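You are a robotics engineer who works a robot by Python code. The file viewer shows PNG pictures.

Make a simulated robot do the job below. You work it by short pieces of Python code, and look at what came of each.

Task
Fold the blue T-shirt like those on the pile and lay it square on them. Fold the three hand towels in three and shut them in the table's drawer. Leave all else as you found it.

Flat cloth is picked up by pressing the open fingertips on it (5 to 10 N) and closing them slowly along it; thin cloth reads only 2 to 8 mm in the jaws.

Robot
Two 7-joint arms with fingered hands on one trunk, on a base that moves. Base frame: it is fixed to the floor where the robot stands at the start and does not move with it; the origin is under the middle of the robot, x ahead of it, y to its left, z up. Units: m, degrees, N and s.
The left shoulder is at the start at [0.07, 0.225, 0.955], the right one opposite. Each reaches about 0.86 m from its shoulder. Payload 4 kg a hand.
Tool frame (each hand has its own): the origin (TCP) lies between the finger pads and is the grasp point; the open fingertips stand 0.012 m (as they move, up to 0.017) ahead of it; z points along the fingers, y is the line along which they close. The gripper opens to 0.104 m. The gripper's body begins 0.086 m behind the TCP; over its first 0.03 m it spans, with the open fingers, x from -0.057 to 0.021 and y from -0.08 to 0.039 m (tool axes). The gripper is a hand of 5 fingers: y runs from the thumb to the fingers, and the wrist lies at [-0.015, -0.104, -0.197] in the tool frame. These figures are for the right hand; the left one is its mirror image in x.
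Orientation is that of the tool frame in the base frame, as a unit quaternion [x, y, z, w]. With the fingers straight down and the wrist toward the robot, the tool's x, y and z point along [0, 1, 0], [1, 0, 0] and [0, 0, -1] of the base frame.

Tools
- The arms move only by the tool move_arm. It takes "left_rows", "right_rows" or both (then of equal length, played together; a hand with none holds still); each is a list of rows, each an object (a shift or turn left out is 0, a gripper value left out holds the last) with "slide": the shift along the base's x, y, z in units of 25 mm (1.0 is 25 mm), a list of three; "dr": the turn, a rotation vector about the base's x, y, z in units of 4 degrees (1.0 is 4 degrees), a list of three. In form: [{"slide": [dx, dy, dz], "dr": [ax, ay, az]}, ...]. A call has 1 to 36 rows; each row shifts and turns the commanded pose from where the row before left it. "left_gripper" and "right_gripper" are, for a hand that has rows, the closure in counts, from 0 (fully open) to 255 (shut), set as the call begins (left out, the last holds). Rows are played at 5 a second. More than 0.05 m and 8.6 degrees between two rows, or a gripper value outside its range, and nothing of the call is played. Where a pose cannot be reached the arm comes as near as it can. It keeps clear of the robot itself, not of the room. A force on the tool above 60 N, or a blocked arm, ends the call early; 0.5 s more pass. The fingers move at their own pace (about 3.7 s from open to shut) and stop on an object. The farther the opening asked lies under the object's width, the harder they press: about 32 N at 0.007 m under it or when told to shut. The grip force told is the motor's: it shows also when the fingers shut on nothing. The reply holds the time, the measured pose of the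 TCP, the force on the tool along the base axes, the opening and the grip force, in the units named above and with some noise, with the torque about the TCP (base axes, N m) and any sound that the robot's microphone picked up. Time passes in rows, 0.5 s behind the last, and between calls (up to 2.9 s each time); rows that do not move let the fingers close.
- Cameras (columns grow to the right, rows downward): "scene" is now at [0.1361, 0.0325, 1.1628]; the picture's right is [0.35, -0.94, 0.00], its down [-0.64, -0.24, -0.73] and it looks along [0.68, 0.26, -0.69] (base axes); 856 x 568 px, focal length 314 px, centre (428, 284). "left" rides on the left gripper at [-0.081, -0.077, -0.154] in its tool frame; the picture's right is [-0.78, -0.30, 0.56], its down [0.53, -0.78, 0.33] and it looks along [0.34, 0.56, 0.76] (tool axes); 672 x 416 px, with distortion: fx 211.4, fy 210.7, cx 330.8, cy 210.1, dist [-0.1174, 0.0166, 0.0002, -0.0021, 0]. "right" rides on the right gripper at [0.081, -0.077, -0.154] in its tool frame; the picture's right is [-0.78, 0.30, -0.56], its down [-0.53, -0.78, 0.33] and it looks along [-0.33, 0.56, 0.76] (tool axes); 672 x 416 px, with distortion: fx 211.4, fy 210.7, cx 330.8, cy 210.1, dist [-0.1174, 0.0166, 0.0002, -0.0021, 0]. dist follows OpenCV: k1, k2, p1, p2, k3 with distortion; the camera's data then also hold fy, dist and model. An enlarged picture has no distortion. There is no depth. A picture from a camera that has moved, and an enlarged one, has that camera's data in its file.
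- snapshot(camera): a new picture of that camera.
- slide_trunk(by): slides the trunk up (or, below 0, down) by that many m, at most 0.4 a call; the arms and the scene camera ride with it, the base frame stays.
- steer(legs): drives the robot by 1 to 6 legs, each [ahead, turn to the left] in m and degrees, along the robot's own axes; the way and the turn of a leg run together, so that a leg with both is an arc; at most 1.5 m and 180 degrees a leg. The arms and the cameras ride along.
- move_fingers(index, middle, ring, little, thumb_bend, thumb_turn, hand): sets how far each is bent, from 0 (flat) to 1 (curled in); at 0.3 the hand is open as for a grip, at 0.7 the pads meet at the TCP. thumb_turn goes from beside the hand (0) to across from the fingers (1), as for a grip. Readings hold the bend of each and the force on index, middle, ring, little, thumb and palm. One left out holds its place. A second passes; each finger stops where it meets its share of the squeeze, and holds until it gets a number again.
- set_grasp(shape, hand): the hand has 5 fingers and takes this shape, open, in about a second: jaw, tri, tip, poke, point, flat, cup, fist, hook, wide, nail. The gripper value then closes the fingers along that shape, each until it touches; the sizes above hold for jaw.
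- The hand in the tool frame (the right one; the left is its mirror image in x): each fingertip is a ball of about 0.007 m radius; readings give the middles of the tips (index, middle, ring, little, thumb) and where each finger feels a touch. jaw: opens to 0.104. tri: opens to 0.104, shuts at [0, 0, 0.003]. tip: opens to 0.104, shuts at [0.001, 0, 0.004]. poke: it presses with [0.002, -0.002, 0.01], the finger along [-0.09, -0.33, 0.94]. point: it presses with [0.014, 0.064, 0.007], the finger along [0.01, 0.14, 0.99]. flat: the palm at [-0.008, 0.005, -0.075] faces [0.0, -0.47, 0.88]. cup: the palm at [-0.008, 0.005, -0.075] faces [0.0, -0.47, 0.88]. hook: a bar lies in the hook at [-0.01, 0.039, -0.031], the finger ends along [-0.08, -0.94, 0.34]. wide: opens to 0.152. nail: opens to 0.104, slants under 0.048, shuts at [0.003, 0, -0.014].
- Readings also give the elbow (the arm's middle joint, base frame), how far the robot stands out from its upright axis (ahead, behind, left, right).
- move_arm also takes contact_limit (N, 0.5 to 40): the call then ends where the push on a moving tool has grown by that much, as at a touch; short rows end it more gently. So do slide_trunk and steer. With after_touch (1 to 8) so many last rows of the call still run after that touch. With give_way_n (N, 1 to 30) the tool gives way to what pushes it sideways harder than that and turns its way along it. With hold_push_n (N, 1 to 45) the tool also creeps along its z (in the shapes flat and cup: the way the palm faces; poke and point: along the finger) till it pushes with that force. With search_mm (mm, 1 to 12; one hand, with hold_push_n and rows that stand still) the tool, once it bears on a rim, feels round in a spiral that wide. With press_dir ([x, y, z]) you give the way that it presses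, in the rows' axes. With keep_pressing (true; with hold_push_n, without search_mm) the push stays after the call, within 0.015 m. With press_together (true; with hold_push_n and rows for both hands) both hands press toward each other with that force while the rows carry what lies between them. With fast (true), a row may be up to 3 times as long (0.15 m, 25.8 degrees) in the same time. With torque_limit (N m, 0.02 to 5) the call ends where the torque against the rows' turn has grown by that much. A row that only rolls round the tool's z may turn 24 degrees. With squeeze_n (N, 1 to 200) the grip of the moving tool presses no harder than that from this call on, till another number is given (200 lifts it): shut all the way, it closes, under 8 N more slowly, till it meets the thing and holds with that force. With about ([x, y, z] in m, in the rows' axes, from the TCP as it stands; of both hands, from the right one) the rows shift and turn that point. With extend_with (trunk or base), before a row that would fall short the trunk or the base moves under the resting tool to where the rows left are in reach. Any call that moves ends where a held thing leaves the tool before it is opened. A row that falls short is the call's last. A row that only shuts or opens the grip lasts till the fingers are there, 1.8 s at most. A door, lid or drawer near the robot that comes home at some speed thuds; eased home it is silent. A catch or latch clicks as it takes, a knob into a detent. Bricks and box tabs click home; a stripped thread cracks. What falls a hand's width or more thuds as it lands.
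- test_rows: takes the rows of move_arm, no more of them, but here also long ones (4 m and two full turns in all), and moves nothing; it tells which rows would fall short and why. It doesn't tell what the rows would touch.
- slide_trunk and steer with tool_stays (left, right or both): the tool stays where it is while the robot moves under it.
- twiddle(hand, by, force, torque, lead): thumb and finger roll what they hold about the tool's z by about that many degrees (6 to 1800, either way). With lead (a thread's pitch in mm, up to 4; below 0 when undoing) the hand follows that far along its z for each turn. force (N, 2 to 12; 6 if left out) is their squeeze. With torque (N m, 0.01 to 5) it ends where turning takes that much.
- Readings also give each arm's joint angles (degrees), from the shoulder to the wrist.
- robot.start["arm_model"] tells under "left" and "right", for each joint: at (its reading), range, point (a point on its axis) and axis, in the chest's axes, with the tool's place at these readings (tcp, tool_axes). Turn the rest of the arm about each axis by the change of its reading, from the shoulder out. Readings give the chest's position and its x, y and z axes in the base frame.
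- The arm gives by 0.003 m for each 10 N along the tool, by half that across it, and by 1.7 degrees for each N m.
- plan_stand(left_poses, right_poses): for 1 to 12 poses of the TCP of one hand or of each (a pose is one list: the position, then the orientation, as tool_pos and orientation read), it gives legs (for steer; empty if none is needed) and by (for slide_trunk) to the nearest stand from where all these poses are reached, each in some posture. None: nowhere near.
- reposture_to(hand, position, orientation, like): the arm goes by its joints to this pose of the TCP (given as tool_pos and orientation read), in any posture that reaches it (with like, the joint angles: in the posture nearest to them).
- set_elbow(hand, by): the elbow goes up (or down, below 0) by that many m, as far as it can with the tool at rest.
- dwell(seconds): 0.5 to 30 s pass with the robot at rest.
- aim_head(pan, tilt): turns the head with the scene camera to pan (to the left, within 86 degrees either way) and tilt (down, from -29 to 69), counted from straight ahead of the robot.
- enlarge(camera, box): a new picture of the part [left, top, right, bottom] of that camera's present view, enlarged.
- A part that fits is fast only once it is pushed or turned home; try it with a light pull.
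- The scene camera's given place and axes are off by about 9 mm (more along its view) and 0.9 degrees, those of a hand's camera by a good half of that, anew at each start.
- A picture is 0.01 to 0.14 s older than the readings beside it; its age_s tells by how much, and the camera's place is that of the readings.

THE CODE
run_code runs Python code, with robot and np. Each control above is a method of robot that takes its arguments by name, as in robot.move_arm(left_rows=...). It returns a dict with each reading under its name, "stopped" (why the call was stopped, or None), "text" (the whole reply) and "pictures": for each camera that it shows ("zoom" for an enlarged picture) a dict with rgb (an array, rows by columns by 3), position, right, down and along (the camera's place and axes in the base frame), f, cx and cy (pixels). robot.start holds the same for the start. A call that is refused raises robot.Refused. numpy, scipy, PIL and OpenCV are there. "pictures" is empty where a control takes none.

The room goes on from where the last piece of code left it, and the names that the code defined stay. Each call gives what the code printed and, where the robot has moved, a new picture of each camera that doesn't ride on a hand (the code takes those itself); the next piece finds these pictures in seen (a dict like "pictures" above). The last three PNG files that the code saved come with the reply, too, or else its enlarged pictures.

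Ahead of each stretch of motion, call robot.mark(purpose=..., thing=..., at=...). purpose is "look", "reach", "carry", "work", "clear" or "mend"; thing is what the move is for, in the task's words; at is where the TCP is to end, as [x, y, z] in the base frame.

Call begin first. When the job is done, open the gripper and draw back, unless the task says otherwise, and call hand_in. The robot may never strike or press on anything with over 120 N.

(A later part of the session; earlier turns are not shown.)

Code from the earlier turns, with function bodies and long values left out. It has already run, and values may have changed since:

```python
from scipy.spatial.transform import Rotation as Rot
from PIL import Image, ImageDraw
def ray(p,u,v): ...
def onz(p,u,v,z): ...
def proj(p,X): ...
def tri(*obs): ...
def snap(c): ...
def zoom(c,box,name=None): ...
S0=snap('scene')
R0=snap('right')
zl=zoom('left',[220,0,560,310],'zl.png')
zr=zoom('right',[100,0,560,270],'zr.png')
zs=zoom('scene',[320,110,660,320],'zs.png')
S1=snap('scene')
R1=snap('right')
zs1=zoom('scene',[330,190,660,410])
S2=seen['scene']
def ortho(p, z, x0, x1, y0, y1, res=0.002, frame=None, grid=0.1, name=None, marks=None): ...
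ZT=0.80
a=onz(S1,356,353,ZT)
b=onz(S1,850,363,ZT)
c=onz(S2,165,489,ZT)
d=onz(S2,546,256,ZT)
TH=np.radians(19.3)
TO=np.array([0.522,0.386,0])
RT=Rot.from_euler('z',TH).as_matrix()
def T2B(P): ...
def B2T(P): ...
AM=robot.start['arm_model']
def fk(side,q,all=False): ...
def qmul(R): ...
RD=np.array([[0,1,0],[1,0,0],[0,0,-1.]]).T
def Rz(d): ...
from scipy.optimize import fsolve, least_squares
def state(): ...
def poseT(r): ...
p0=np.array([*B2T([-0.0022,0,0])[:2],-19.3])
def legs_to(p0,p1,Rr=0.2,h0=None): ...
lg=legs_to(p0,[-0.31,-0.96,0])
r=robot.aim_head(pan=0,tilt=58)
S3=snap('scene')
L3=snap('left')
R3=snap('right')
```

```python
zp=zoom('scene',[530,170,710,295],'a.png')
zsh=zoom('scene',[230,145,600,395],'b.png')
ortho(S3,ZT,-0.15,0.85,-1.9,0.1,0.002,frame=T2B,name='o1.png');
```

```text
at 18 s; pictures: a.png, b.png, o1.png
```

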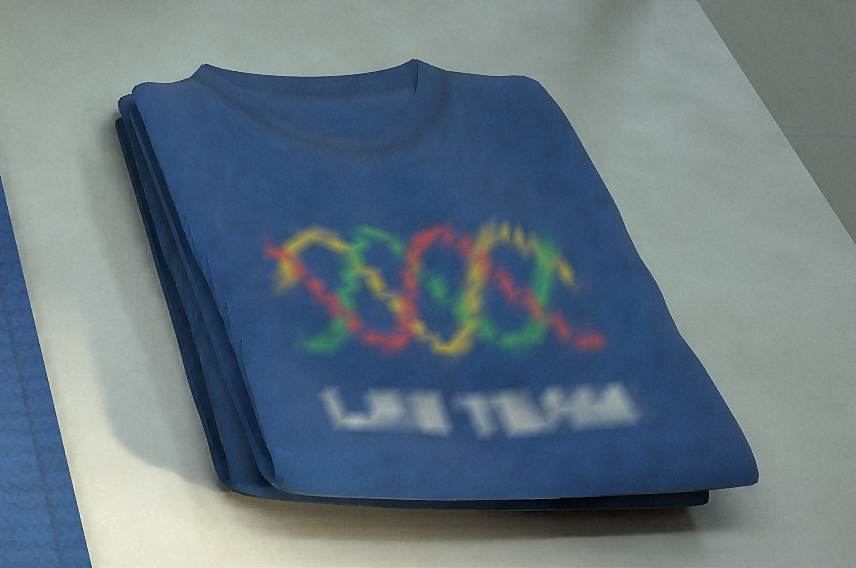

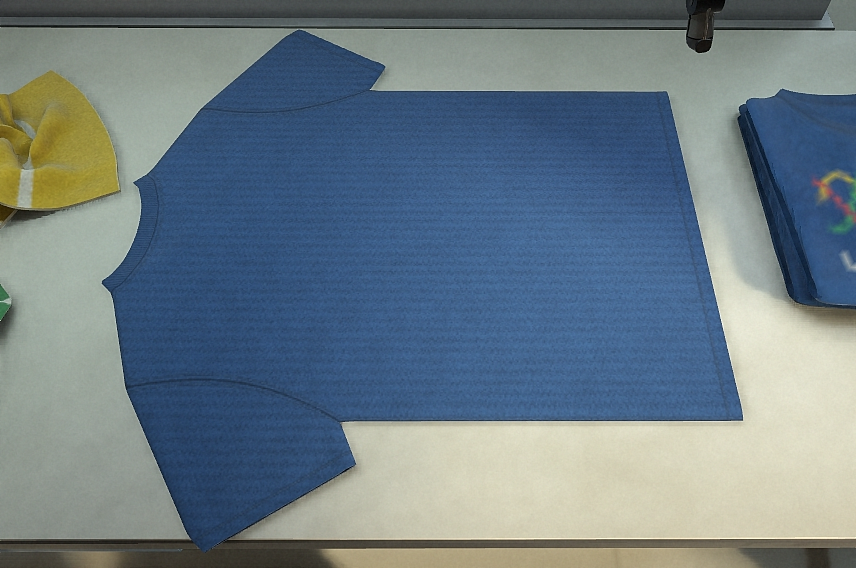

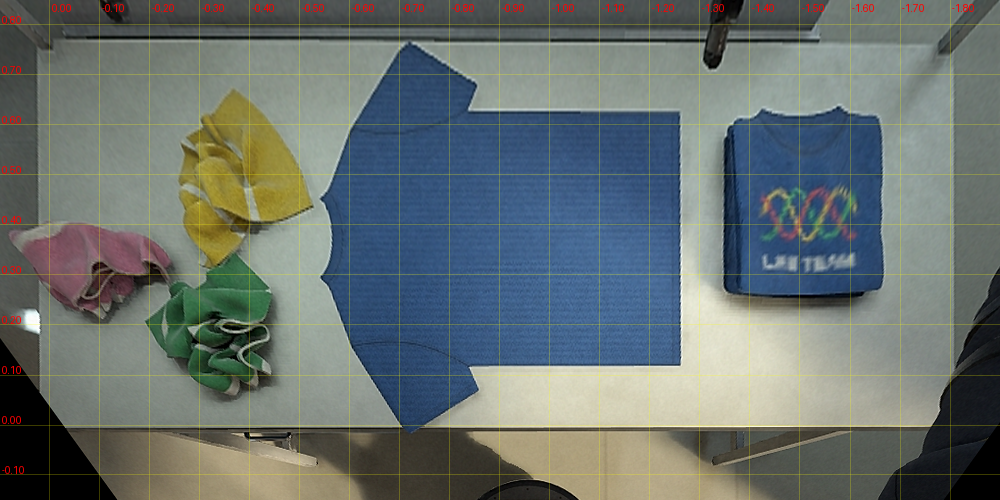

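```python
R3s=r
zL=zoom('left',[330,40,672,400],'a.png')
zR=zoom('right',[0,60,410,380],'b.png')
def tips(r,side):
    Rm=Rot.from_quat(r[side+'_orientation']).as_matrix()
    return np.array(r[side+'_fingertips'])@Rm.T+np.array(r[side+'_tool_pos'])
zf1=zoom('scene',[150,55,290,165]); zf2=zoom('scene',[470,70,610,180])
def drawpts(p,P,col=(255,0,0),rad=None):
    I=Image.fromarray(p['rgb']).copy(); d=ImageDraw.Draw(I)
    for X in P:
        u,v=proj(p,X); rr=3 if rad is None else rad*p['f']/np.dot(np.array(X)-p['position'],p['along'])
        d.ellipse([u-rr,v-rr,u+rr,v+rr],outline=col)
    return I
def stack(ims,name,hor=False):
    ims=[np.array(i) for i in ims]
    Image.fromarray(np.concatenate(ims,1 if hor else 0)).save(name)
def bright(p,g=0.6):
    q=dict(p); q['rgb']=(255*(p['rgb']/255.)**g).astype(np.uint8); return q
stack([drawpts(bright(zf1),tips(r,'left'),rad=0.007),drawpts(bright(zf2),tips(r,'right'),rad=0.007)],'c.png')
print(proj(zf1,tips(r,'left')).round(),proj(zf2,tips(r,'right')).round())
```

```text
[[550. 230.]
 [492. 232.]
 [426. 217.]
 [331. 150.]
 [374. 481.]] [[315. 251.]
 [369. 254.]
 [427. 241.]
 [497. 183.]
 [404. 492.]]
at 18 s; pictures: a.png, b.png, c.png
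```

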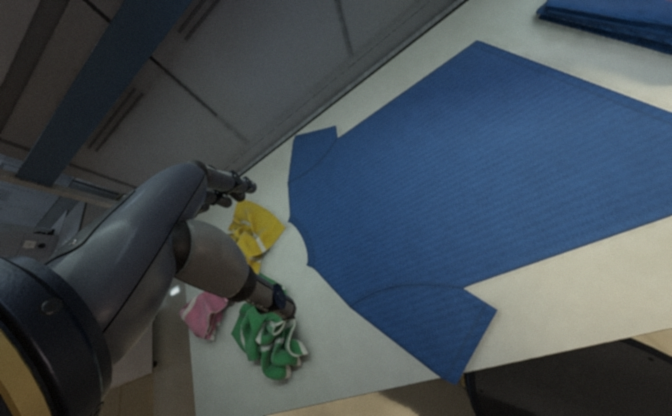

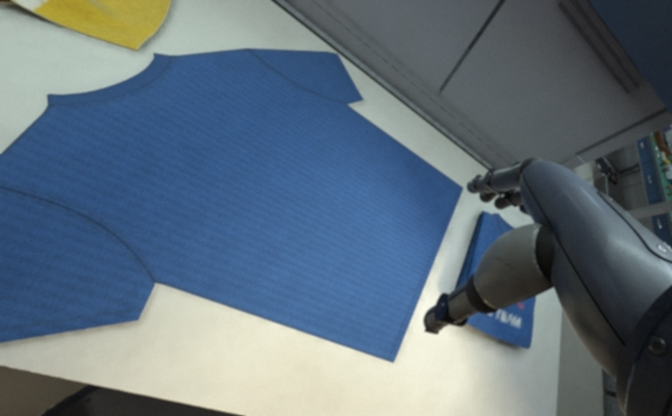

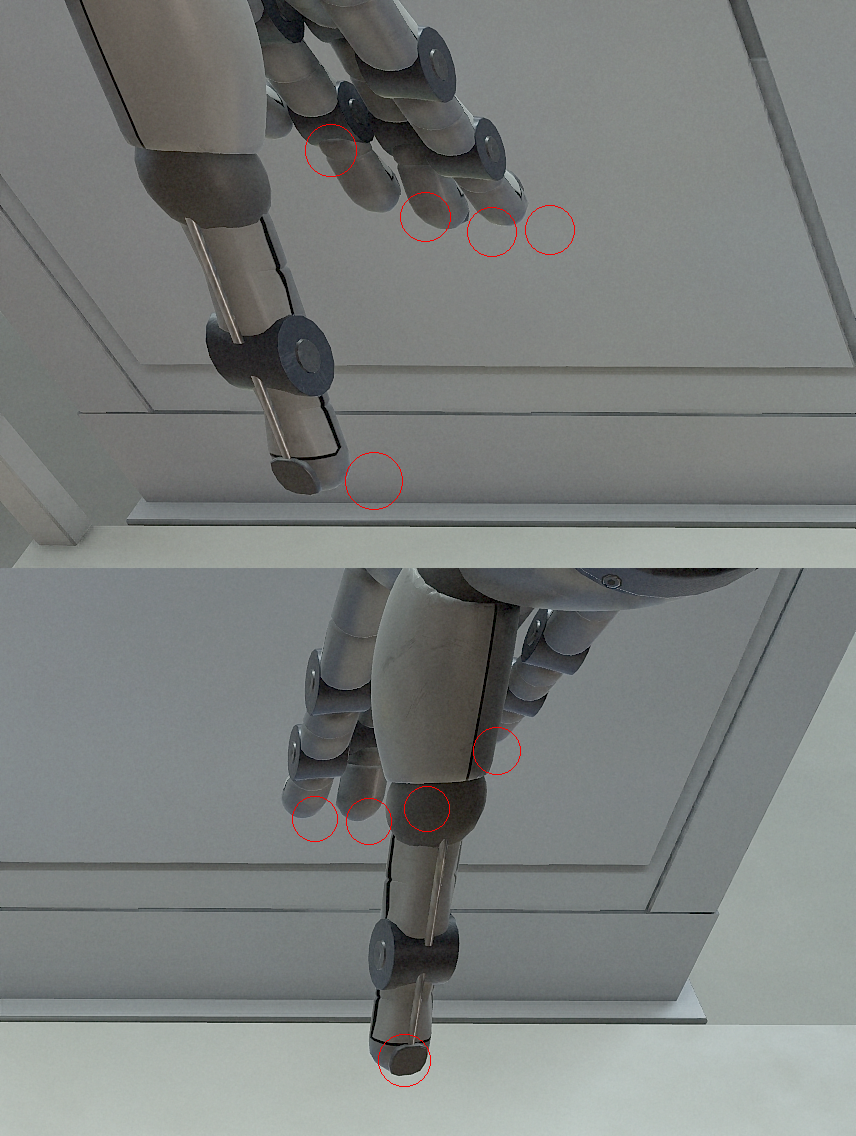

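```python
CAL={c:np.zeros(6) for c in('scene','left','right')}
def corr(p,c,v=None):
    v=CAL[c] if v is None else v
    M=np.array([p['right'],p['down'],p['along']],float).T
    U,_,Vt=np.linalg.svd(M); M=U@Vt
    M2=M@Rot.from_rotvec(v[3:]).as_matrix()
    q=dict(p); q['position']=np.array(p['position'])+M@v[:3]; q['right'],q['down'],q['along']=M2.T
    return q
feat={
'B':[(zsh,'scene',385,67),(zL,'left',335,126),(zR,'right',362,100),(zs,'scene',778,68),(zs1,'scene',677,76),(zr,'right',427,115)],
'C':[(zsh,'scene',370,91),(zL,'left',337,138),(zR,'right',347,105),(zs,'scene',778,84),(zs1,'scene',674,94)],
'D':[(zsh,'scene',667,92),(zL,'left',476,40),(zR,'right',462,188)],
'E':[(zsh,'scene',743,420),(zR,'right',394,362),(S1,'scene',797,325),(S2,'scene',516,244),(zr,'right',540,313)],
'F':[(zsh,'scene',341,422),(zL,'left',464,288),(zR,'right',155,283),(zs1,'scene',834,343),(S2,'scene',442,285),(zr,'right',456,265)],
'G':[(zsh,'scene',356,464),(zL,'left',497,310),(zR,'right',138,320),(S1,'scene',667,335),(S2,'scene',455,289)],
'H':[(zsh,'scene',102,282),(zR,'right',48,94),(zs,'scene',635,193),(zs1,'scene',539,233),(zl,'left',348,28),(zr,'right',344,127),(S2,'scene',344,293)],
'I':[(zsh,'scene',133,183),(zR,'right',154,54),(zs,'scene',594,133),(zs1,'scene',514,159),(zl,'left',290,39),(zr,'right',345,84)],
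'Y':[(zsh,'scene',121,191),(zR,'right',138,50),(zL,'left',285,226),(zs,'scene',585,137),(zs1,'scene',507,166),(zl,'left',289,45),(zr,'right',339,81)],
}
tl=tips(R3s,'left');tr=tips(R3s,'right')
known=[(zf1,'scene',tl[0],501,199),(zf1,'scene',tl[1],440,203),(zf1,'scene',tl[2],373,186),(zf1,'scene',tl[4],318,465),
(zf2,'scene',tr[0],305,227),(zf2,'scene',tr[1],360,230),(zf2,'scene',tr[4],397,480)]
names=list(feat)
def res(x):
    cal={'scene':x[:6],'left':x[6:12],'right':x[12:18]}; z=x[18]; out=[]
    for i,n in enumerate(names):
        X=np.array([x[19+2*i],x[20+2*i],z])
        for p,c,u,v in feat[n]:
            out+=list((proj(corr(p,c,cal[c]),X)-[u,v])/1.2)
    for p,c,X,u,v in known: out+=list((proj(corr(p,c,cal[c]),X)-[u,v])/5)
    for c,s in(('scene',1),('left',.6),('right',.6)):
        out+=list(cal[c][:3]/(0.007*s))+list(cal[c][3:]/(np.radians(0.6)*s))
    return np.array(out)
x0=np.concatenate([np.zeros(18),[0.8]]+[onz(feat[n][0][0],*feat[n][0][2:],0.8)[:2] for n in names])
sol=least_squares(res,x0,loss='soft_l1'); x=sol.x
print(np.round(sol.fun,1)); print(x[:18].reshape(3,6).round(4),x[18])
CAL={'scene':x[:6],'left':x[6:12],'right':x[12:18]}
ZC=x[18]
for i,n in enumerate(names): print(n,B2T([x[19+2*i],x[20+2*i],ZC]).round(3))
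S3c=corr(S3,'scene')
print([B2T(onz(S3c,u,v,ZC-0.003)).round(3) for u,v in[(0,383),(790,382),(143,158),(672,159),(0,352),(790,352)]])
```

```text
[ 0.2 -0.2  0.3 -0.4  1.3 -0.2 -0.4  2.3 -0.8  0.6 -0.   1.8 -1.  -0.3
  0.3 -0.1 -0.1 -0.5  0.6 -0.4  0.3 -0.  -0.2  0.1  0.2  0.3  1.1 -0.2
 -0.3 -0.2  0.2  0.2 -0.1 -0.3  0.8 -0.4  0.2  0.9 -0.5  0.3 -0.   0.3
  0.5  0.1  0.  -0.3  0.4 -0.1  0.1 -0.2 -0.1  0.6 -0.4 -0.4  0.2 -0.2
  0.2  0.5  0.3  0.1  0.4  0.3 -0.3  0.   0.3 -0.3  0.1 -0.5 -0.8 -0.3
 -0.7  0.1  0.2  0.8  0.9  0.1 -0.3 -0.7  0.2  0.1  0.3  0.   0.2  0.5
 -0.6 -0.7 -0.1 -0.5 -0.2  0.4  0.4  0.9  0.1  0.1 -0.4 -1.5  0.6 -0.3
 -0.3  0.3  0.1  0.5  0.2 -0.  -0.2  0.2 -0.4 -1.4 -0.1  0.8 -0.   0.8
 -0.  -0.7  0.1 -0.2  1.4 -0.5  1.   0.2  0.3  0.2  0.9 -0.   0.3  0.6
 -0.2 -0.2 -0.4  0.6 -1.1 -0.2]
[[ 0.0004 -0.0015  0.0095 -0.0048  0.01    0.0022]
 [ 0.0011  0.0009  0.0037 -0.0002  0.0016  0.0041]
 [-0.0009 -0.001  -0.0017  0.0041 -0.007  -0.0015]] 0.8041269275214465
B [ 0.662 -0.869  0.804]
C [ 0.612 -0.848  0.804]
D [ 0.61  -1.265  0.804]
E [ 0.115 -1.263  0.804]
F [ 0.114 -0.848  0.804]
G [ 0.069 -0.867  0.804]
H [ 0.289 -0.561  0.804]
I [ 0.441 -0.562  0.804]
Y [ 0.428 -0.548  0.804]
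[array([-0.001, -0.059,  0.801]), array([-0.008, -1.751,  0.801]), array([ 0.747, -0.011,  0.801]), array([ 0.747, -1.811,  0.801]), array([ 0.068, -0.011,  0.801]), array([ 0.06 , -1.793,  0.801])]
at 18 s; pictures: none, as the robot has not moved
```

```python
def csnap(c): return corr(snap(c),c)
def czoom(c,box,name=None): return corr(zoom(c,box,name),c)
zpc=corr(zp,'scene'); zshc=corr(zsh,'scene')
zRp=czoom('right',[290,210,430,360]); zLp=czoom('left',[545,0,672,100])
stack([bright(zRp)['rgb'],bright(zLp)['rgb']],'a.png')
for z in(0.80,0.83,0.845,0.86):
    print(z,[B2T(onz(zpc,u,v,z))[:2].round(3) for u,v in[(133,86),(203,64),(416,59),(535,78),(759,483),(275,490)]])
print('bottom',[B2T(onz(zpc,u,v,0.805))[:2].round(3) for u,v in[(116,121),(222,488),(708,502)]])
for n,(u,v) in dict(A=(299,29),sh_far=(203,108),sh_near=(126,387),A2=(203,551),neck_mid=(137,235)).items(): print(n,B2T(onz(zshc,u,v,ZC)).round(3))
Image.fromarray(bright(czoom('scene',[545,175,620,290]),0.5)['rgb']).save('b.png')
```

```text
0.8 [array([ 0.599, -1.375]), array([ 0.621, -1.43 ]), array([ 0.627, -1.583]), array([ 0.607, -1.661]), array([ 0.267, -1.665]), array([ 0.263, -1.383])]
0.83 [array([ 0.565, -1.357]), array([ 0.586, -1.409]), array([ 0.591, -1.556]), array([ 0.573, -1.63 ]), array([ 0.247, -1.634]), array([ 0.243, -1.364])]
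0.845 [array([ 0.548, -1.348]), array([ 0.569, -1.399]), array([ 0.574, -1.542]), array([ 0.555, -1.615]), array([ 0.237, -1.619]), array([ 0.234, -1.355])]
0.86 [array([ 0.53 , -1.339]), array([ 0.551, -1.389]), array([ 0.556, -1.529]), array([ 0.538, -1.6  ]), array([ 0.228, -1.603]), array([ 0.224, -1.346])]
bottom [array([ 0.558, -1.353]), array([ 0.261, -1.35 ]), array([ 0.251, -1.625])]
A [ 0.746 -0.736  0.804]
sh_far [ 0.577 -0.624  0.804]
sh_near [ 0.155 -0.62   0.804]
A2 [-0.014 -0.731  0.804]
neck_mid [ 0.358 -0.585  0.804]
at 18 s; pictures: a.png, b.png
```

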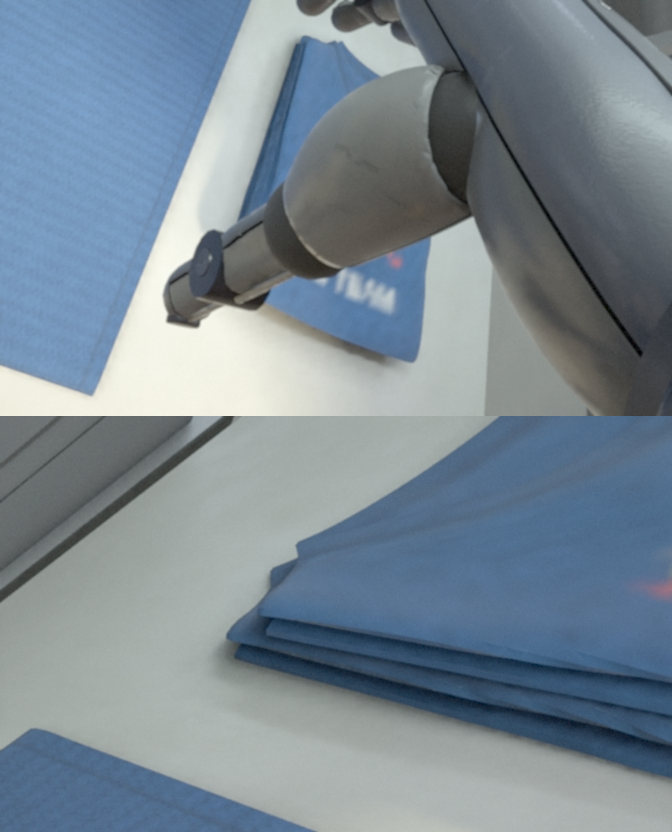

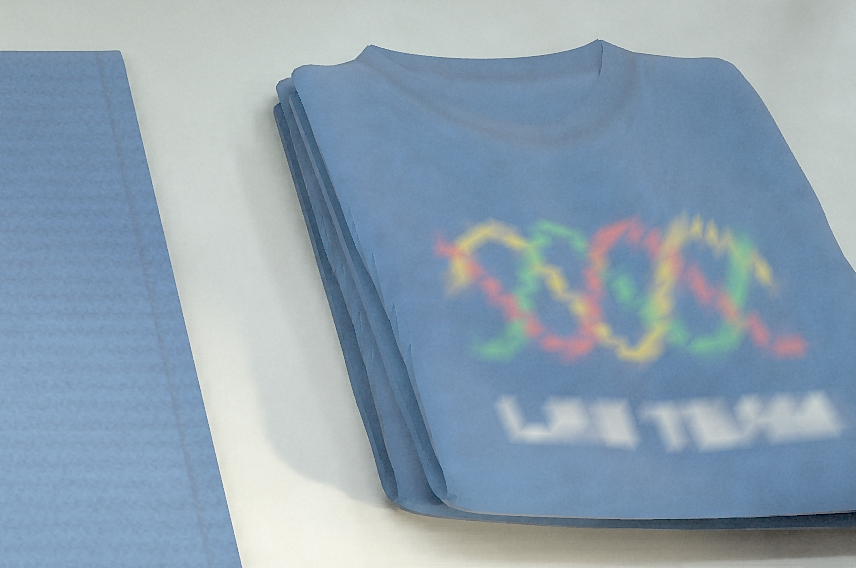

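```python
from scipy.interpolate import PchipInterpolator, CubicSpline
from scipy.spatial.transform import Slerp
LAST={'r':R3s}
def keep(r):
    if 'left_tool_pos' in r: LAST['r']=r
    return r
def Rx(d): return Rot.from_euler('x',d,degrees=True).as_matrix()
def Ry(d): return Rot.from_euler('y',d,degrees=True).as_matrix()
def ori(yaw=0,pitch=0,roll=0): return Rz(yaw)@Ry(pitch)@Rx(roll)@RD   # table frame; pitch<0: fingers point ahead
def cur(side,r=None):
    r=r or LAST['r']
    return B2T(r[side+'_tool_pos']), RT.T@Rot.from_quat(r[side+'_orientation']).as_matrix()
def ypr(R): return Rot.from_matrix(R@RD.T).as_euler('ZYX',degrees=True)
def show(r=None):
    r=r or LAST['r']
    print('t',r['time_s'],'stopped:',r['stopped'],'| base',poseT(r).round(3),'chest z',r['chest position'][2])
    for s in('left','right'):
        p,R_=cur(s,r)
        print(' ',s,p.round(4),'ypr',ypr(R_).round(1),'F',(np.array(r[s+'_contact_force'])@RT).round(1),'w',r[s+'_width'],'g',r[s+'_grip_force'],'ff',r[s+'_finger forces'],'q',r[s+'_joint angles'],'elb',B2T(r[s+'_elbow']).round(2))
    ex=[l for l in r['text'].split('\n') if not l.startswith(('left_','right_','time_s','trunk travel','robot x','stands out','chest ','head pan','at '))]
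    if ex: print('  ',ex)
def mkrows(paths,step=0.035,astep=7.0,n=None,ease=True,start=None,lin=False):
    # paths: side -> list of (pos,R or None) in table frame
    W={}
    for s,w in paths.items():
        p,R_=start[s] if start else cur(s); P=[np.array(p,float)];Q=[R_]
        for a in w:
            P.append(np.array(a[0],float)); Q.append(Q[-1] if a[1] is None else a[1])
        W[s]=(np.array(P),Rot.from_matrix(np.array(Q)))
    m=len(next(iter(W.values()))[0])
    seg=np.zeros(m-1)
    for P,Q in W.values():
        seg=np.maximum(seg,np.linalg.norm(np.diff(P,axis=0),axis=1)/step)
        seg=np.maximum(seg,np.degrees((Q[1:]*Q[:-1].inv()).magnitude())/astep)
    t=np.concatenate([[0],np.cumsum(np.maximum(seg,1e-3))])
    N=n or max(1,int(np.ceil(t[-1]+(1.5 if ease and t[-1]>2 else 0))))
    while True:
        w=np.ones(N)
        if ease and N>=4: w[0]=w[-1]=0.45; w[1]=w[-2]=0.85
        u=np.concatenate([[0],np.cumsum(w)])/w.sum()*t[-1]; u[-1]=t[-1]
        out={};ok=True;end={}
        for s,(P,Q) in W.items():
            PP=np.stack([np.interp(u,t,P[:,k]) for k in range(3)],1) if (lin or m==2) else PchipInterpolator(t,P)(u)
            QQ=Slerp(t,Q)(np.clip(u,0,t[-1]))
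            d=np.diff(PP,axis=0)@RT.T; a=np.degrees((QQ[1:]*QQ[:-1].inv()).as_rotvec())@RT.T
            if np.linalg.norm(d,axis=1).max()>0.049 or np.linalg.norm(a,axis=1).max()>8.4: ok=False
            out[s+'_rows']=[{'slide':(d[i]/0.025).round(5).tolist(),'dr':(a[i]/4).round(5).tolist()} for i in range(N)]
        if ok: return out
        N+=1
def cnt(w): return int(np.clip(round(255*(1-w/0.104)),0,255))
def go(left=None,right=None,lg=None,rg=None,step=0.035,astep=7.0,n=None,ease=True,lin=False,still=0,test=False,quiet=False,**kw):
    paths={s:w for s,w in(('left',left),('right',right)) if w}
    rows=mkrows(paths,step,astep,n,ease,lin=lin)
    for k in rows: rows[k]+= [{'slide':[0,0,0]}]*still
    N=len(next(iter(rows.values())))
    if test:
        if N>36: rows=mkrows(paths,0.048,8.3,None,False,lin=lin)
        t=robot.test_rows(**rows); print(N,'rows:',t['text']); return t
    if lg is not None: kw['left_gripper']=lg
    if rg is not None: kw['right_gripper']=rg
    nch=int(np.ceil(N/36)); L=int(np.ceil(N/nch))
    for i in range(0,N,L):
        r=keep(robot.move_arm(**{k:v[i:i+L] for k,v in rows.items()},**kw))
        if r['stopped']: break
    if not quiet: show(r)
    return r
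def mark(p,thing,at): robot.mark(purpose=p,thing=thing,at=[round(float(v),3) for v in T2B(at)])
CL=np.array([0.058,-0.765]); CR=np.array([0.160,-1.232])
go(left=[([*CL,0.85],ori())],right=[([*CR,0.85],ori())],test=True)
def ik(side,P,R_,q0,base=None,cz=None,wq=0.002):
    b=poseT(LAST['r']) if base is None else base
    cz=LAST['r']['chest position'][2] if cz is None else cz
    Rb=Rz(b[2]); Pc=Rb.T@(np.array(P)-[b[0],b[1],cz]); Rc=Rb.T@R_
    lo,hi=np.array(AM[side]['range']).T
    def f(q):
        p,Rt=fk(side,q); return np.concatenate([(p-Pc)*1000,np.degrees(Rot.from_matrix(Rt@Rc.T).as_rotvec())*3,wq*(q-q0)])
    s=least_squares(f,np.clip(q0,lo+1.01,hi-1.01),bounds=(lo+1,hi-1))
    return s.x,np.linalg.norm(s.fun[:3]),np.linalg.norm(s.fun[3:6])/3
```

```text
15 rows: every row is in reach
left fingertips at the last pose, as now bent (base frame): [[0.886, -0.304, 0.848], [0.882, -0.287, 0.847], [0.877, -0.271, 0.851], [0.869, -0.258, 0.87], [0.774, -0.337, 0.848]]
right fingertips at the last pose, as now bent (base frame): [[1.133, -0.699, 0.847], [1.139, -0.715, 0.846], [1.145, -0.731, 0.85], [1.148, -0.746, 0.869], [1.024, -0.744, 0.848]]
at 18 s; pictures: scene
```

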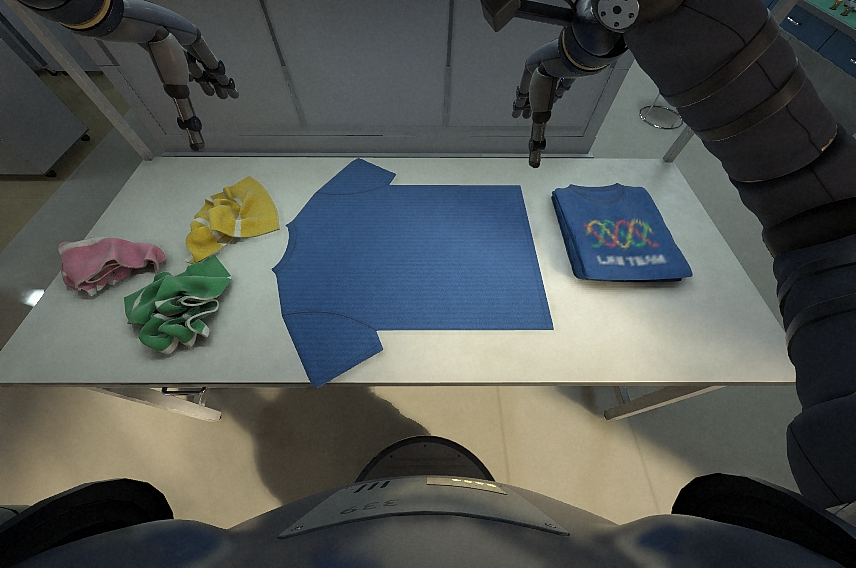

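```python
mark('reach','blue T-shirt',[*CL,0.81])
r=go(left=[([*CL,0.90],ori()),([*CL,0.832],ori())],right=[([*CR,0.90],ori()),([*CR,0.832],ori())],lg=cnt(0.068),rg=cnt(0.068),still=2)
print(r['left_fingertips'],r['right_fingertips'])
def hands(name='h.png',box=None,g=0.75):
    ims=[]
    for c in('left','right'):
        b=box or [190,110,530,400]
        if c=='right': b=[661-b[2],b[1],661-b[0],b[3]]
        p=czoom(c,b); ims.append(bright(p,g)['rgb'])
    stack(ims,name,hor=True)
hands()
```

```text
t 19.7 stopped: None | base [-0.31  -0.959  0.2  ] chest z 1.305
  left [ 0.0968 -0.7479  1.0645] ypr [-0.2 -0.2 -0. ] F [ 1.6 -1.3  2.1] w 0.0669 g 0.0 ff [0.1, 0.0, 0.0, 0.0, 0.0, 0.0] q [64.0, 67.4, -73.3, 143.9, 42.5, -83.4, 75.5] elb [-0.11 -0.44  1.25]
  right [ 0.1724 -1.2141  1.0285] ypr [-0.1  0.1 -0.1] F [1.8 0.4 1. ] w 0.0658 g 0.1 ff [0.0, 0.0, 0.1, 0.0, 0.1, 0.1] q [49.3, 65.0, -59.5, 127.0, -138.8, 74.1, -119.6] elb [-0.12 -1.48  1.21]
   ['left hand out of reach, approached as far as the arm can: row 8 (row 8: joint 4 at its end (1 is at the shoulder); short by 0.031 m and 0.0 degrees)', "left joints allow a turn about the tool's z of: [250.0, -80.0]", "right joints allow a turn about the tool's z of: [310.0, -30.0]"]
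[[-0.0051, 0.0413, 0.0046], [0.0104, 0.041, 0.0043], [0.0268, 0.0423, 0.0005], [0.0436, 0.0438, -0.0122], [0.0003, -0.0414, 0.0031]] [[0.006, 0.0403, 0.0033], [-0.0108, 0.0414, 0.0037], [-0.0279, 0.0416, -0.0001], [-0.0435, 0.0434, -0.0128], [-0.0007, -0.042, 0.0029]]
at 20 s; pictures: scene, h.png
```

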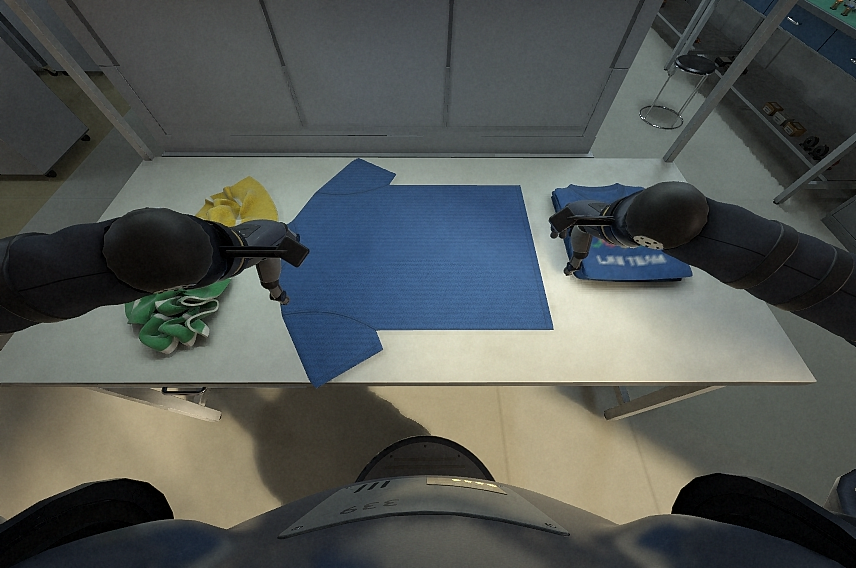

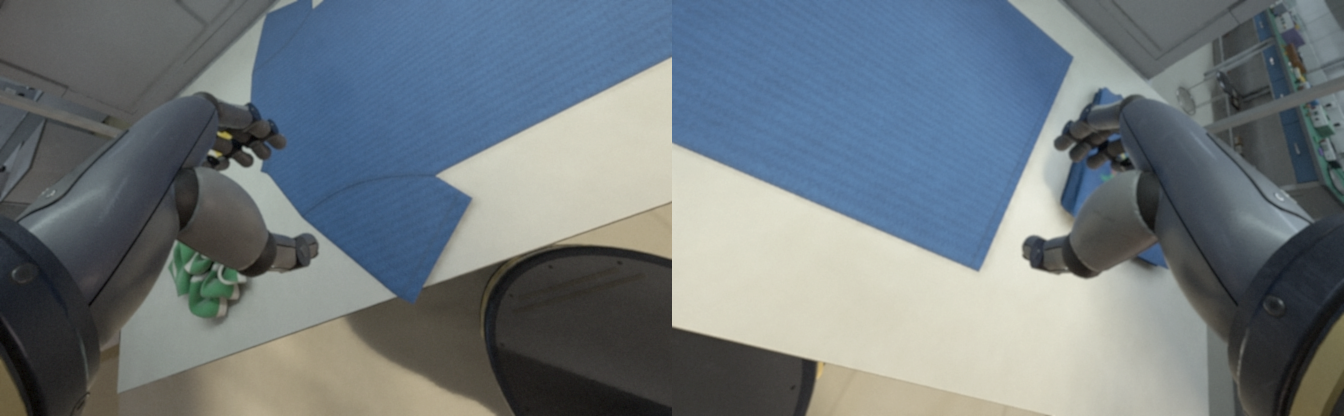

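```python
_go=go
def go(left=None,right=None,force=False,**kw):
    if kw.get('test'): return _go(left,right,**kw)
    paths={s:w for s,w in(('left',left),('right',right)) if w}
    rows=mkrows(paths,kw.get('step',0.035),kw.get('astep',7.0),kw.get('n'),kw.get('ease',True),lin=kw.get('lin',False))
    if len(next(iter(rows.values())))>36: rows=mkrows(paths,0.1,16,36,False,lin=kw.get('lin',False)) if False else {k:[{'slide':(np.sum([q['slide'] for q in v[i:i+3]],0)).tolist(),'dr':(np.degrees(np.prod([Rot.from_rotvec(np.radians(4*np.array(q['dr']))) for q in v[i:i+3]][::-1]).as_rotvec())/4).tolist() if False else np.sum([q['dr'] for q in v[i:i+3]],0).tolist()} for i in range(0,len(v),3)] for k,v in rows.items()}
    t=robot.test_rows(**rows)['text']
    if 'every row is in reach' not in t and not force:
        raise RuntimeError('NOT MOVED: '+t)
    return _go(left,right,**kw)
r=go(left=[([0.085,-0.76,0.93],ori()),([*CL,0.832],ori())],right=[([*CR,0.92],ori()),([*CR,0.832],ori())],still=2)
hands()
```

```text
t 22.4 stopped: None | base [-0.31  -0.959  0.2  ] chest z 1.306
  left [ 0.0579 -0.7649  0.8321] ypr [ 0.2  0.1 -0.1] F [ 1.9 -2.6  1.4] w 0.0669 g 0.1 ff [0.0, 0.0, 0.0, 0.1, 0.0, 0.0] q [36.4, 56.4, -91.4, 123.5, -1.9, -67.3, 91.8] elb [-0.12 -0.47  1.14]
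  right [ 0.1604 -1.2314  0.8316] ypr [ 0.1 -0.1  0.2] F [2.4 0.9 1. ] w 0.0658 g 0.0 ff [0.0, 0.0, 0.1, 0.0, 0.1, 0.0] q [12.0, 51.4, -43.7, 107.5, -164.1, 53.9, -127.0] elb [-0.18 -1.44  1.1 ]
   ["left joints allow a turn about the tool's z of: [70.0, -90.0]", "right joints allow a turn about the tool's z of: [0.0, -30.0]"]
at 22 s; pictures: scene, h.png
```

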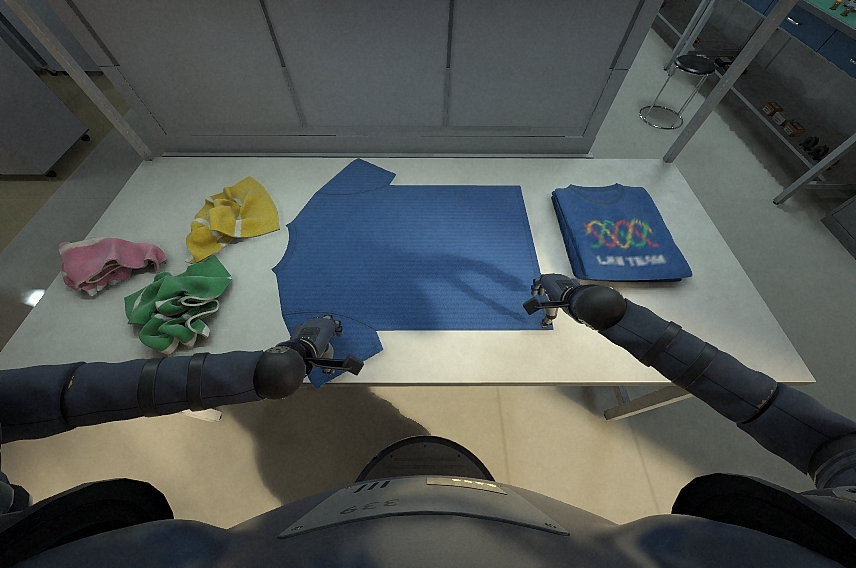

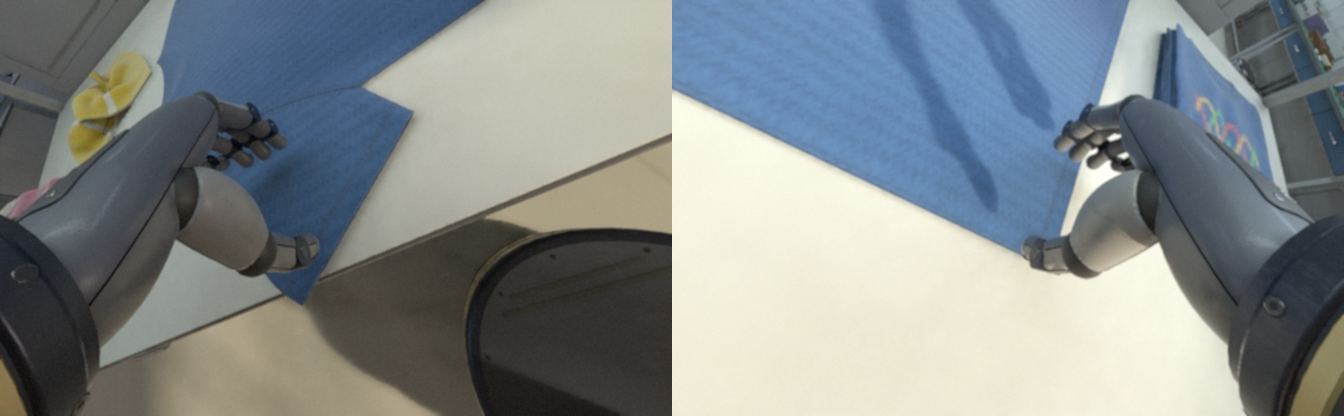

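```python
go(left=[([0.1,-0.765,0.9],ori()),([0.2,-0.765,0.98],ori(0,10)),([0.30,-0.765,0.83],ori(0,30))],right=[([0.18,-1.232,0.86],ori()),([0.22,-1.232,0.9],ori(0,10)),([0.26,-1.232,0.83],ori(0,30))],test=True)
Z0={'slide':[0,0,0]}
def sl(v): return {'slide':(RT@np.array(v,float)/0.025).tolist()}
mark('reach','blue T-shirt',[*CL,0.812])
r=keep(robot.move_arm(left_rows=[sl([0,0,-0.007])]*2+[Z0]*6,right_rows=[sl([0.002,0,-0.007])]*2+[Z0]*6,hold_push_n=7))
show()
hands()
```

```text
13 rows: every row is in reach
left fingertips at the last pose, as now bent (base frame): [[1.092, -0.231, 0.806], [1.086, -0.215, 0.806], [1.084, -0.199, 0.809], [1.086, -0.181, 0.819], [1.022, -0.249, 0.848]]
right fingertips at the last pose, as now bent (base frame): [[1.204, -0.674, 0.807], [1.21, -0.69, 0.807], [1.218, -0.705, 0.81], [1.231, -0.717, 0.82], [1.139, -0.704, 0.849]]
t 23.2 stopped: None | base [-0.31  -0.959  0.2  ] chest z 1.306
  left [ 0.058  -0.7645  0.8208] ypr [ 0.2  0.1 -0.1] F [ 0.6 -0.8  3.1] w 0.0669 g 0.1 ff [0.0, 0.0, 0.0, 0.0, 0.0, 0.0] q [35.4, 55.6, -91.5, 121.6, -3.1, -66.1, 92.3] elb [-0.12 -0.47  1.14]
  right [ 0.1628 -1.2334  0.8225] ypr [ 0.1 -0.1  0.2] F [0.4 0.2 1.5] w 0.0658 g 0.1 ff [0.0, 0.0, 0.0, 0.0, 0.1, 0.1] q [12.1, 50.7, -44.1, 105.6, -164.5, 52.4, -127.2] elb [-0.18 -1.43  1.09]
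   ['right hand out of reach, approached as far as the arm can: row 2 (row 2: joint 5 at its end (1 is at the shoulder); short by 0.005 m and 0.0 degrees)', "left joints allow a turn about the tool's z of: [70.0, -70.0]", "right joints allow a turn about the tool's z of: [0.0, -30.0]"]
at 23 s; pictures: scene, h.png
```

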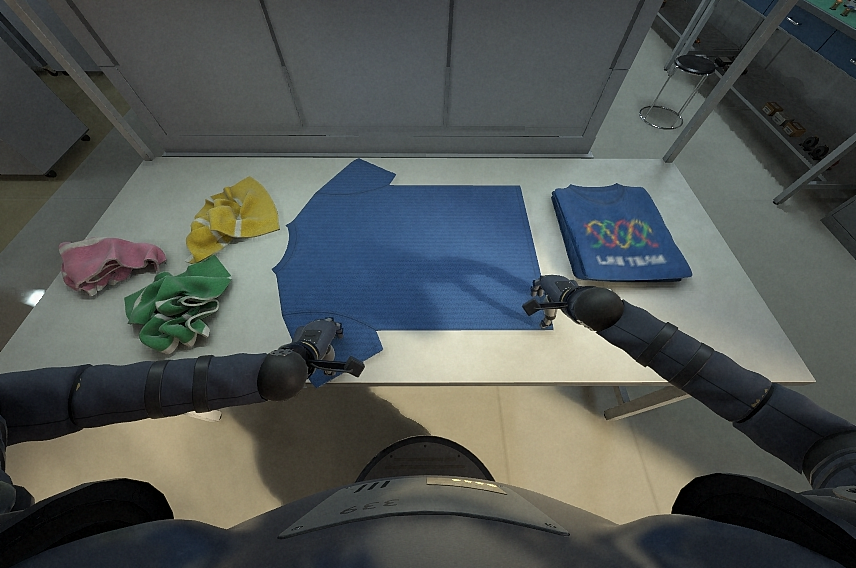

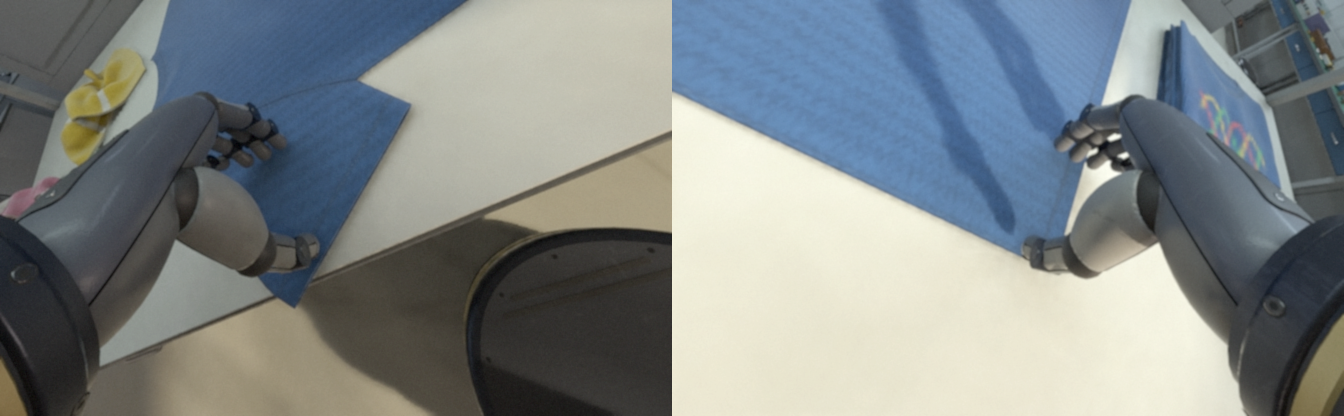

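```python
CR=np.array([0.164,-1.232])
q,e,ea=ik('right',[*CR,0.95],ori(),np.array([35,45,-65,120,0,-70,70.]));print(q.round(),e,ea)
mark('mend','blue T-shirt',[*CR,0.82])
r=go(right=[([*CR,0.95],ori())],quiet=True)
r=keep(robot.reposture_to(hand='right',position=T2B([*CR,0.95]).tolist(),orientation=qmul(RT@ori()),like=q.tolist()))
show()
mark('reach','blue T-shirt',[*CR,0.812])
r=go(right=[([*CR,0.821],ori())])
```

```text
[ 37.  67. -61. 122.  30. -62.  62.] 3.860604259019044e-05 3.071098508397588e-05
t 29.7 stopped: None | base [-0.31  -0.959  0.2  ] chest z 1.3052
  left [ 0.058  -0.7645  0.8209] ypr [ 0.2  0.1 -0.1] F [ 1.6 -1.5  0.5] w 0.0669 g 0.1 ff [0.1, 0.0, 0.0, 0.2, 0.0, 0.1] q [35.4, 55.7, -91.5, 121.7, -3.0, -66.2, 92.3] elb [-0.12 -0.47  1.14]
  right [ 0.1639 -1.2317  0.9498] ypr [-0.1 -0.1  0.1] F [ 1.1  0.1 -0.7] w 0.0658 g 0.1 ff [0.0, 0.0, 0.0, 0.0, 0.0, 0.1] q [35.3, 65.3, -58.4, 122.2, 30.1, -63.5, 61.4] elb [-0.14 -1.48  1.19]
t 31.4 stopped: None | base [-0.31  -0.959  0.2  ] chest z 1.3052
  left [ 0.058  -0.7645  0.8208] ypr [ 0.2  0.1 -0.1] F [ 1.5 -1.5  0.5] w 0.0669 g 0.0 ff [0.1, 0.1, 0.0, 0.0, 0.1, 0.0] q [35.4, 55.7, -91.5, 121.7, -3.0, -66.2, 92.3] elb [-0.12 -0.47  1.14]
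  right [ 0.1635 -1.2325  0.8209] ypr [0.1 0.  0. ] F [ 1.6 -0.   2.9] w 0.0658 g 0.1 ff [0.0, 0.0, 0.0, 0.0, 0.0, 0.0] q [24.6, 56.0, -61.8, 105.4, 14.7, -50.1, 64.7] elb [-0.15 -1.45  1.13]
   ["right joints allow a turn about the tool's z of: [130.0, -40.0]"]
at 31 s; pictures: scene
```

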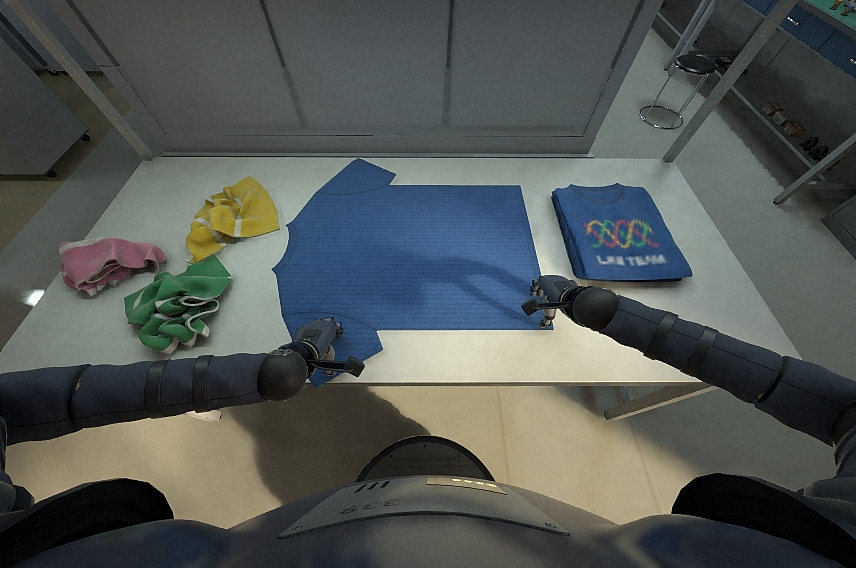

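```python
r=keep(robot.move_arm(left_rows=[Z0]*8,right_rows=[Z0]*8,hold_push_n=7))
show(); print(tips(r,'left')[:,2].round(4),tips(r,'right')[:,2].round(4))
hands()
```

```text
t 33.5 stopped: None | base [-0.31  -0.959  0.2  ] chest z 1.3053
  left [ 0.0584 -0.7651  0.814 ] ypr [ 0.2 -0.1 -0.1] F [1.4 0.6 7.6] w 0.0708 g 1.1 ff [0.0, 0.0, 0.0, 0.1, 0.0, 0.0] q [34.8, 55.0, -91.5, 120.3, -3.9, -65.5, 92.7] elb [-0.12 -0.48  1.14]
  right [ 0.1642 -1.2321  0.8126] ypr [ 0.1 -0.3  0. ] F [ 1.  -0.6  4.2] w 0.0658 g 0.1 ff [0.0, 0.0, 0.0, 0.0, 0.0, 0.1] q [24.0, 55.1, -61.7, 103.9, 13.4, -49.1, 65.1] elb [-0.15 -1.45  1.12]
   ["left joints allow a turn about the tool's z of: [70.0, -100.0]", "right joints allow a turn about the tool's z of: [100.0, -40.0]"]
[0.8095 0.8097 0.8135 0.8262 0.8091] [0.8095 0.8091 0.8129 0.8256 0.8096]
at 34 s; pictures: scene, h.png
```

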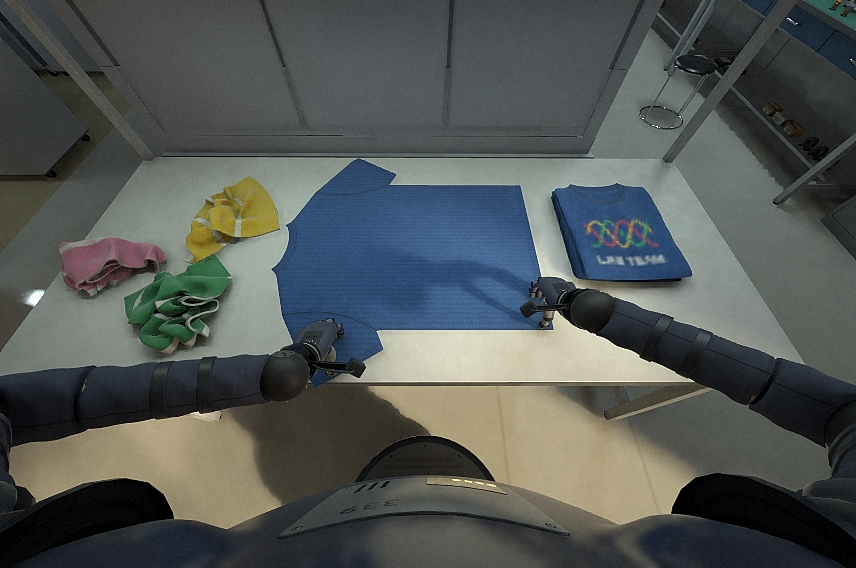

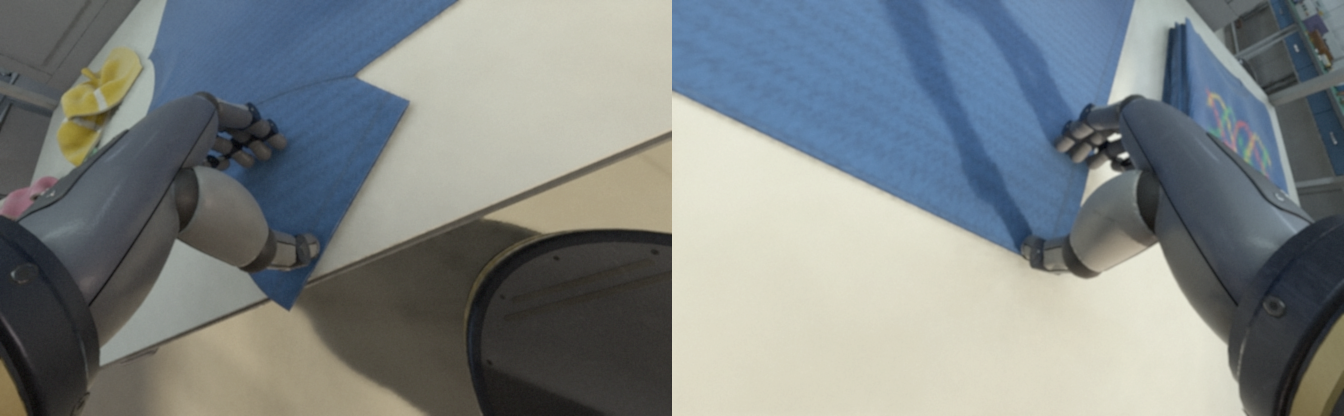

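```python
mark('work','blue T-shirt',[*CL,0.813])
r=keep(robot.move_arm(left_rows=[Z0]*14,right_rows=[Z0]*14,hold_push_n=7,left_gripper=255,right_gripper=255))
show(); print(tips(r,'left')[:,2].round(4),tips(r,'right')[:,2].round(4))
hands(box=[250,170,450,340])
```

```text
t 40.1 stopped: None | base [-0.31  -0.959  0.2  ] chest z 1.3053
  left [ 0.0579 -0.7654  0.8152] ypr [ 0.1 -0.2 -0. ] F [ 1.3 -1.4  6.9] w 0.0028 g 31.8 ff [0.0, 0.0, 0.0, 0.0, 0.0, 0.0] q [34.7, 55.1, -91.4, 120.5, -3.9, -65.6, 92.5] elb [-0.12 -0.48  1.14]
  right [ 0.1646 -1.2316  0.8132] ypr [ 0.1 -0.3  0. ] F [-1.1 -1.2  7.2] w 0.0 g 32.4 ff [0.1, 0.1, 0.0, 0.0, 0.0, 0.1] q [24.0, 54.9, -61.6, 103.8, 13.6, -49.2, 64.9] elb [-0.15 -1.45  1.12]
   ["left joints allow a turn about the tool's z of: [70.0, -100.0]", "right joints allow a turn about the tool's z of: [100.0, -40.0]"]
[0.8098 0.8108 0.814  0.827  0.819 ] [0.8088 0.8097 0.8136 0.8259 0.8091]
at 40 s; pictures: scene, h.png
```

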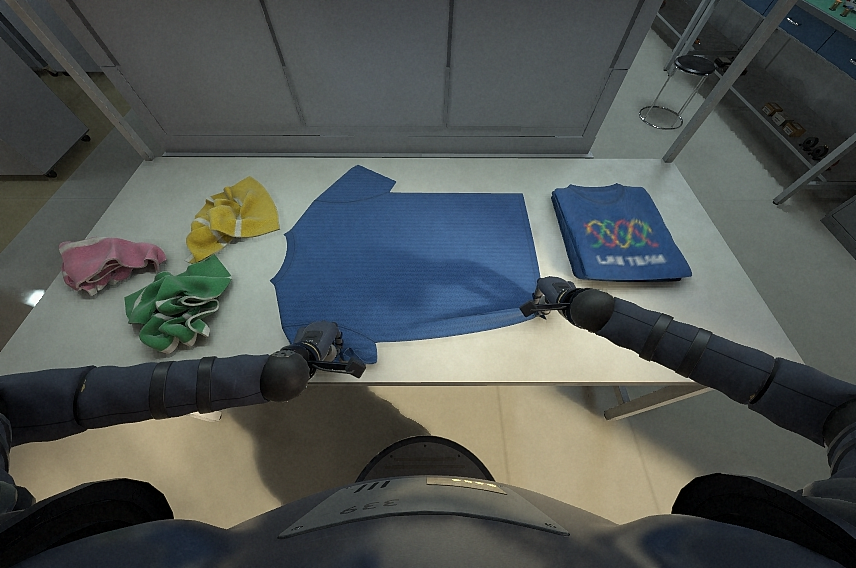

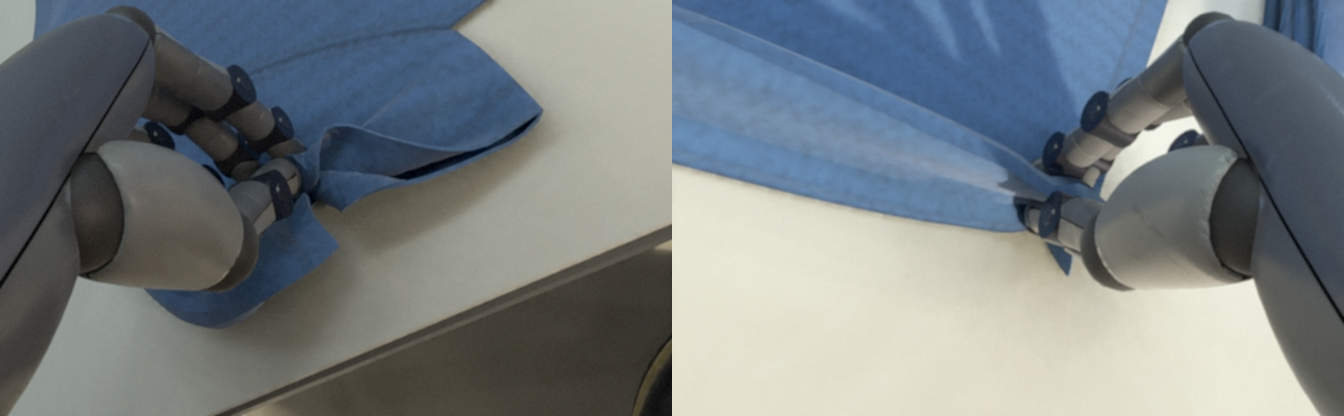

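```python
print(r['left_fingertips'],r['right_fingertips'],r['left_bend'],r['right_bend'])
def top(name='o.png',box=(-0.15,0.8,-1.7,-0.3),res=0.0016,z=0.803,marks=None,g=0.8,grid=0.1):
    x0,x1,y0,y1=box
    p=csnap('scene')
    uv=proj(p,T2B([[x,y,z] for x in(x0,x1) for y in(y0,y1)]))
    lo=np.maximum(uv.min(0),0);hi=np.minimum(uv.max(0),[856,568])
    if (uv>-5000).all() and (hi-lo).max()<700: p=czoom('scene',[lo[0],lo[1],hi[0],hi[1]])
    ortho(bright(p,g),z,x0,x1,y0,y1,res,frame=T2B,name=name,marks=marks,grid=grid)
    return p
top();
a=czoom('right',[250,215,360,320]); b=czoom('left',[310,215,420,320])
stack([bright(b)['rgb'],bright(a)['rgb']],'h.png',hor=True)
```

```text
[[-0.0073, 0.0139, 0.0054], [0.0118, 0.0079, 0.0044], [0.0276, 0.0031, 0.0012], [0.0423, 0.0043, -0.0118], [-0.0015, 0.0042, -0.0038]] [[0.0065, 0.0049, 0.0044], [-0.006, 0.0059, 0.0035], [-0.0273, -0.0003, -0.0004], [-0.0417, 0.0011, -0.0127], [0.0007, -0.0091, 0.0041]] [0.64, 0.69, 0.71, 0.71, 0.71, 1.0] [0.68, 0.7, 0.72, 0.72, 0.7, 1.0]
at 40 s; pictures: o.png, h.png
```

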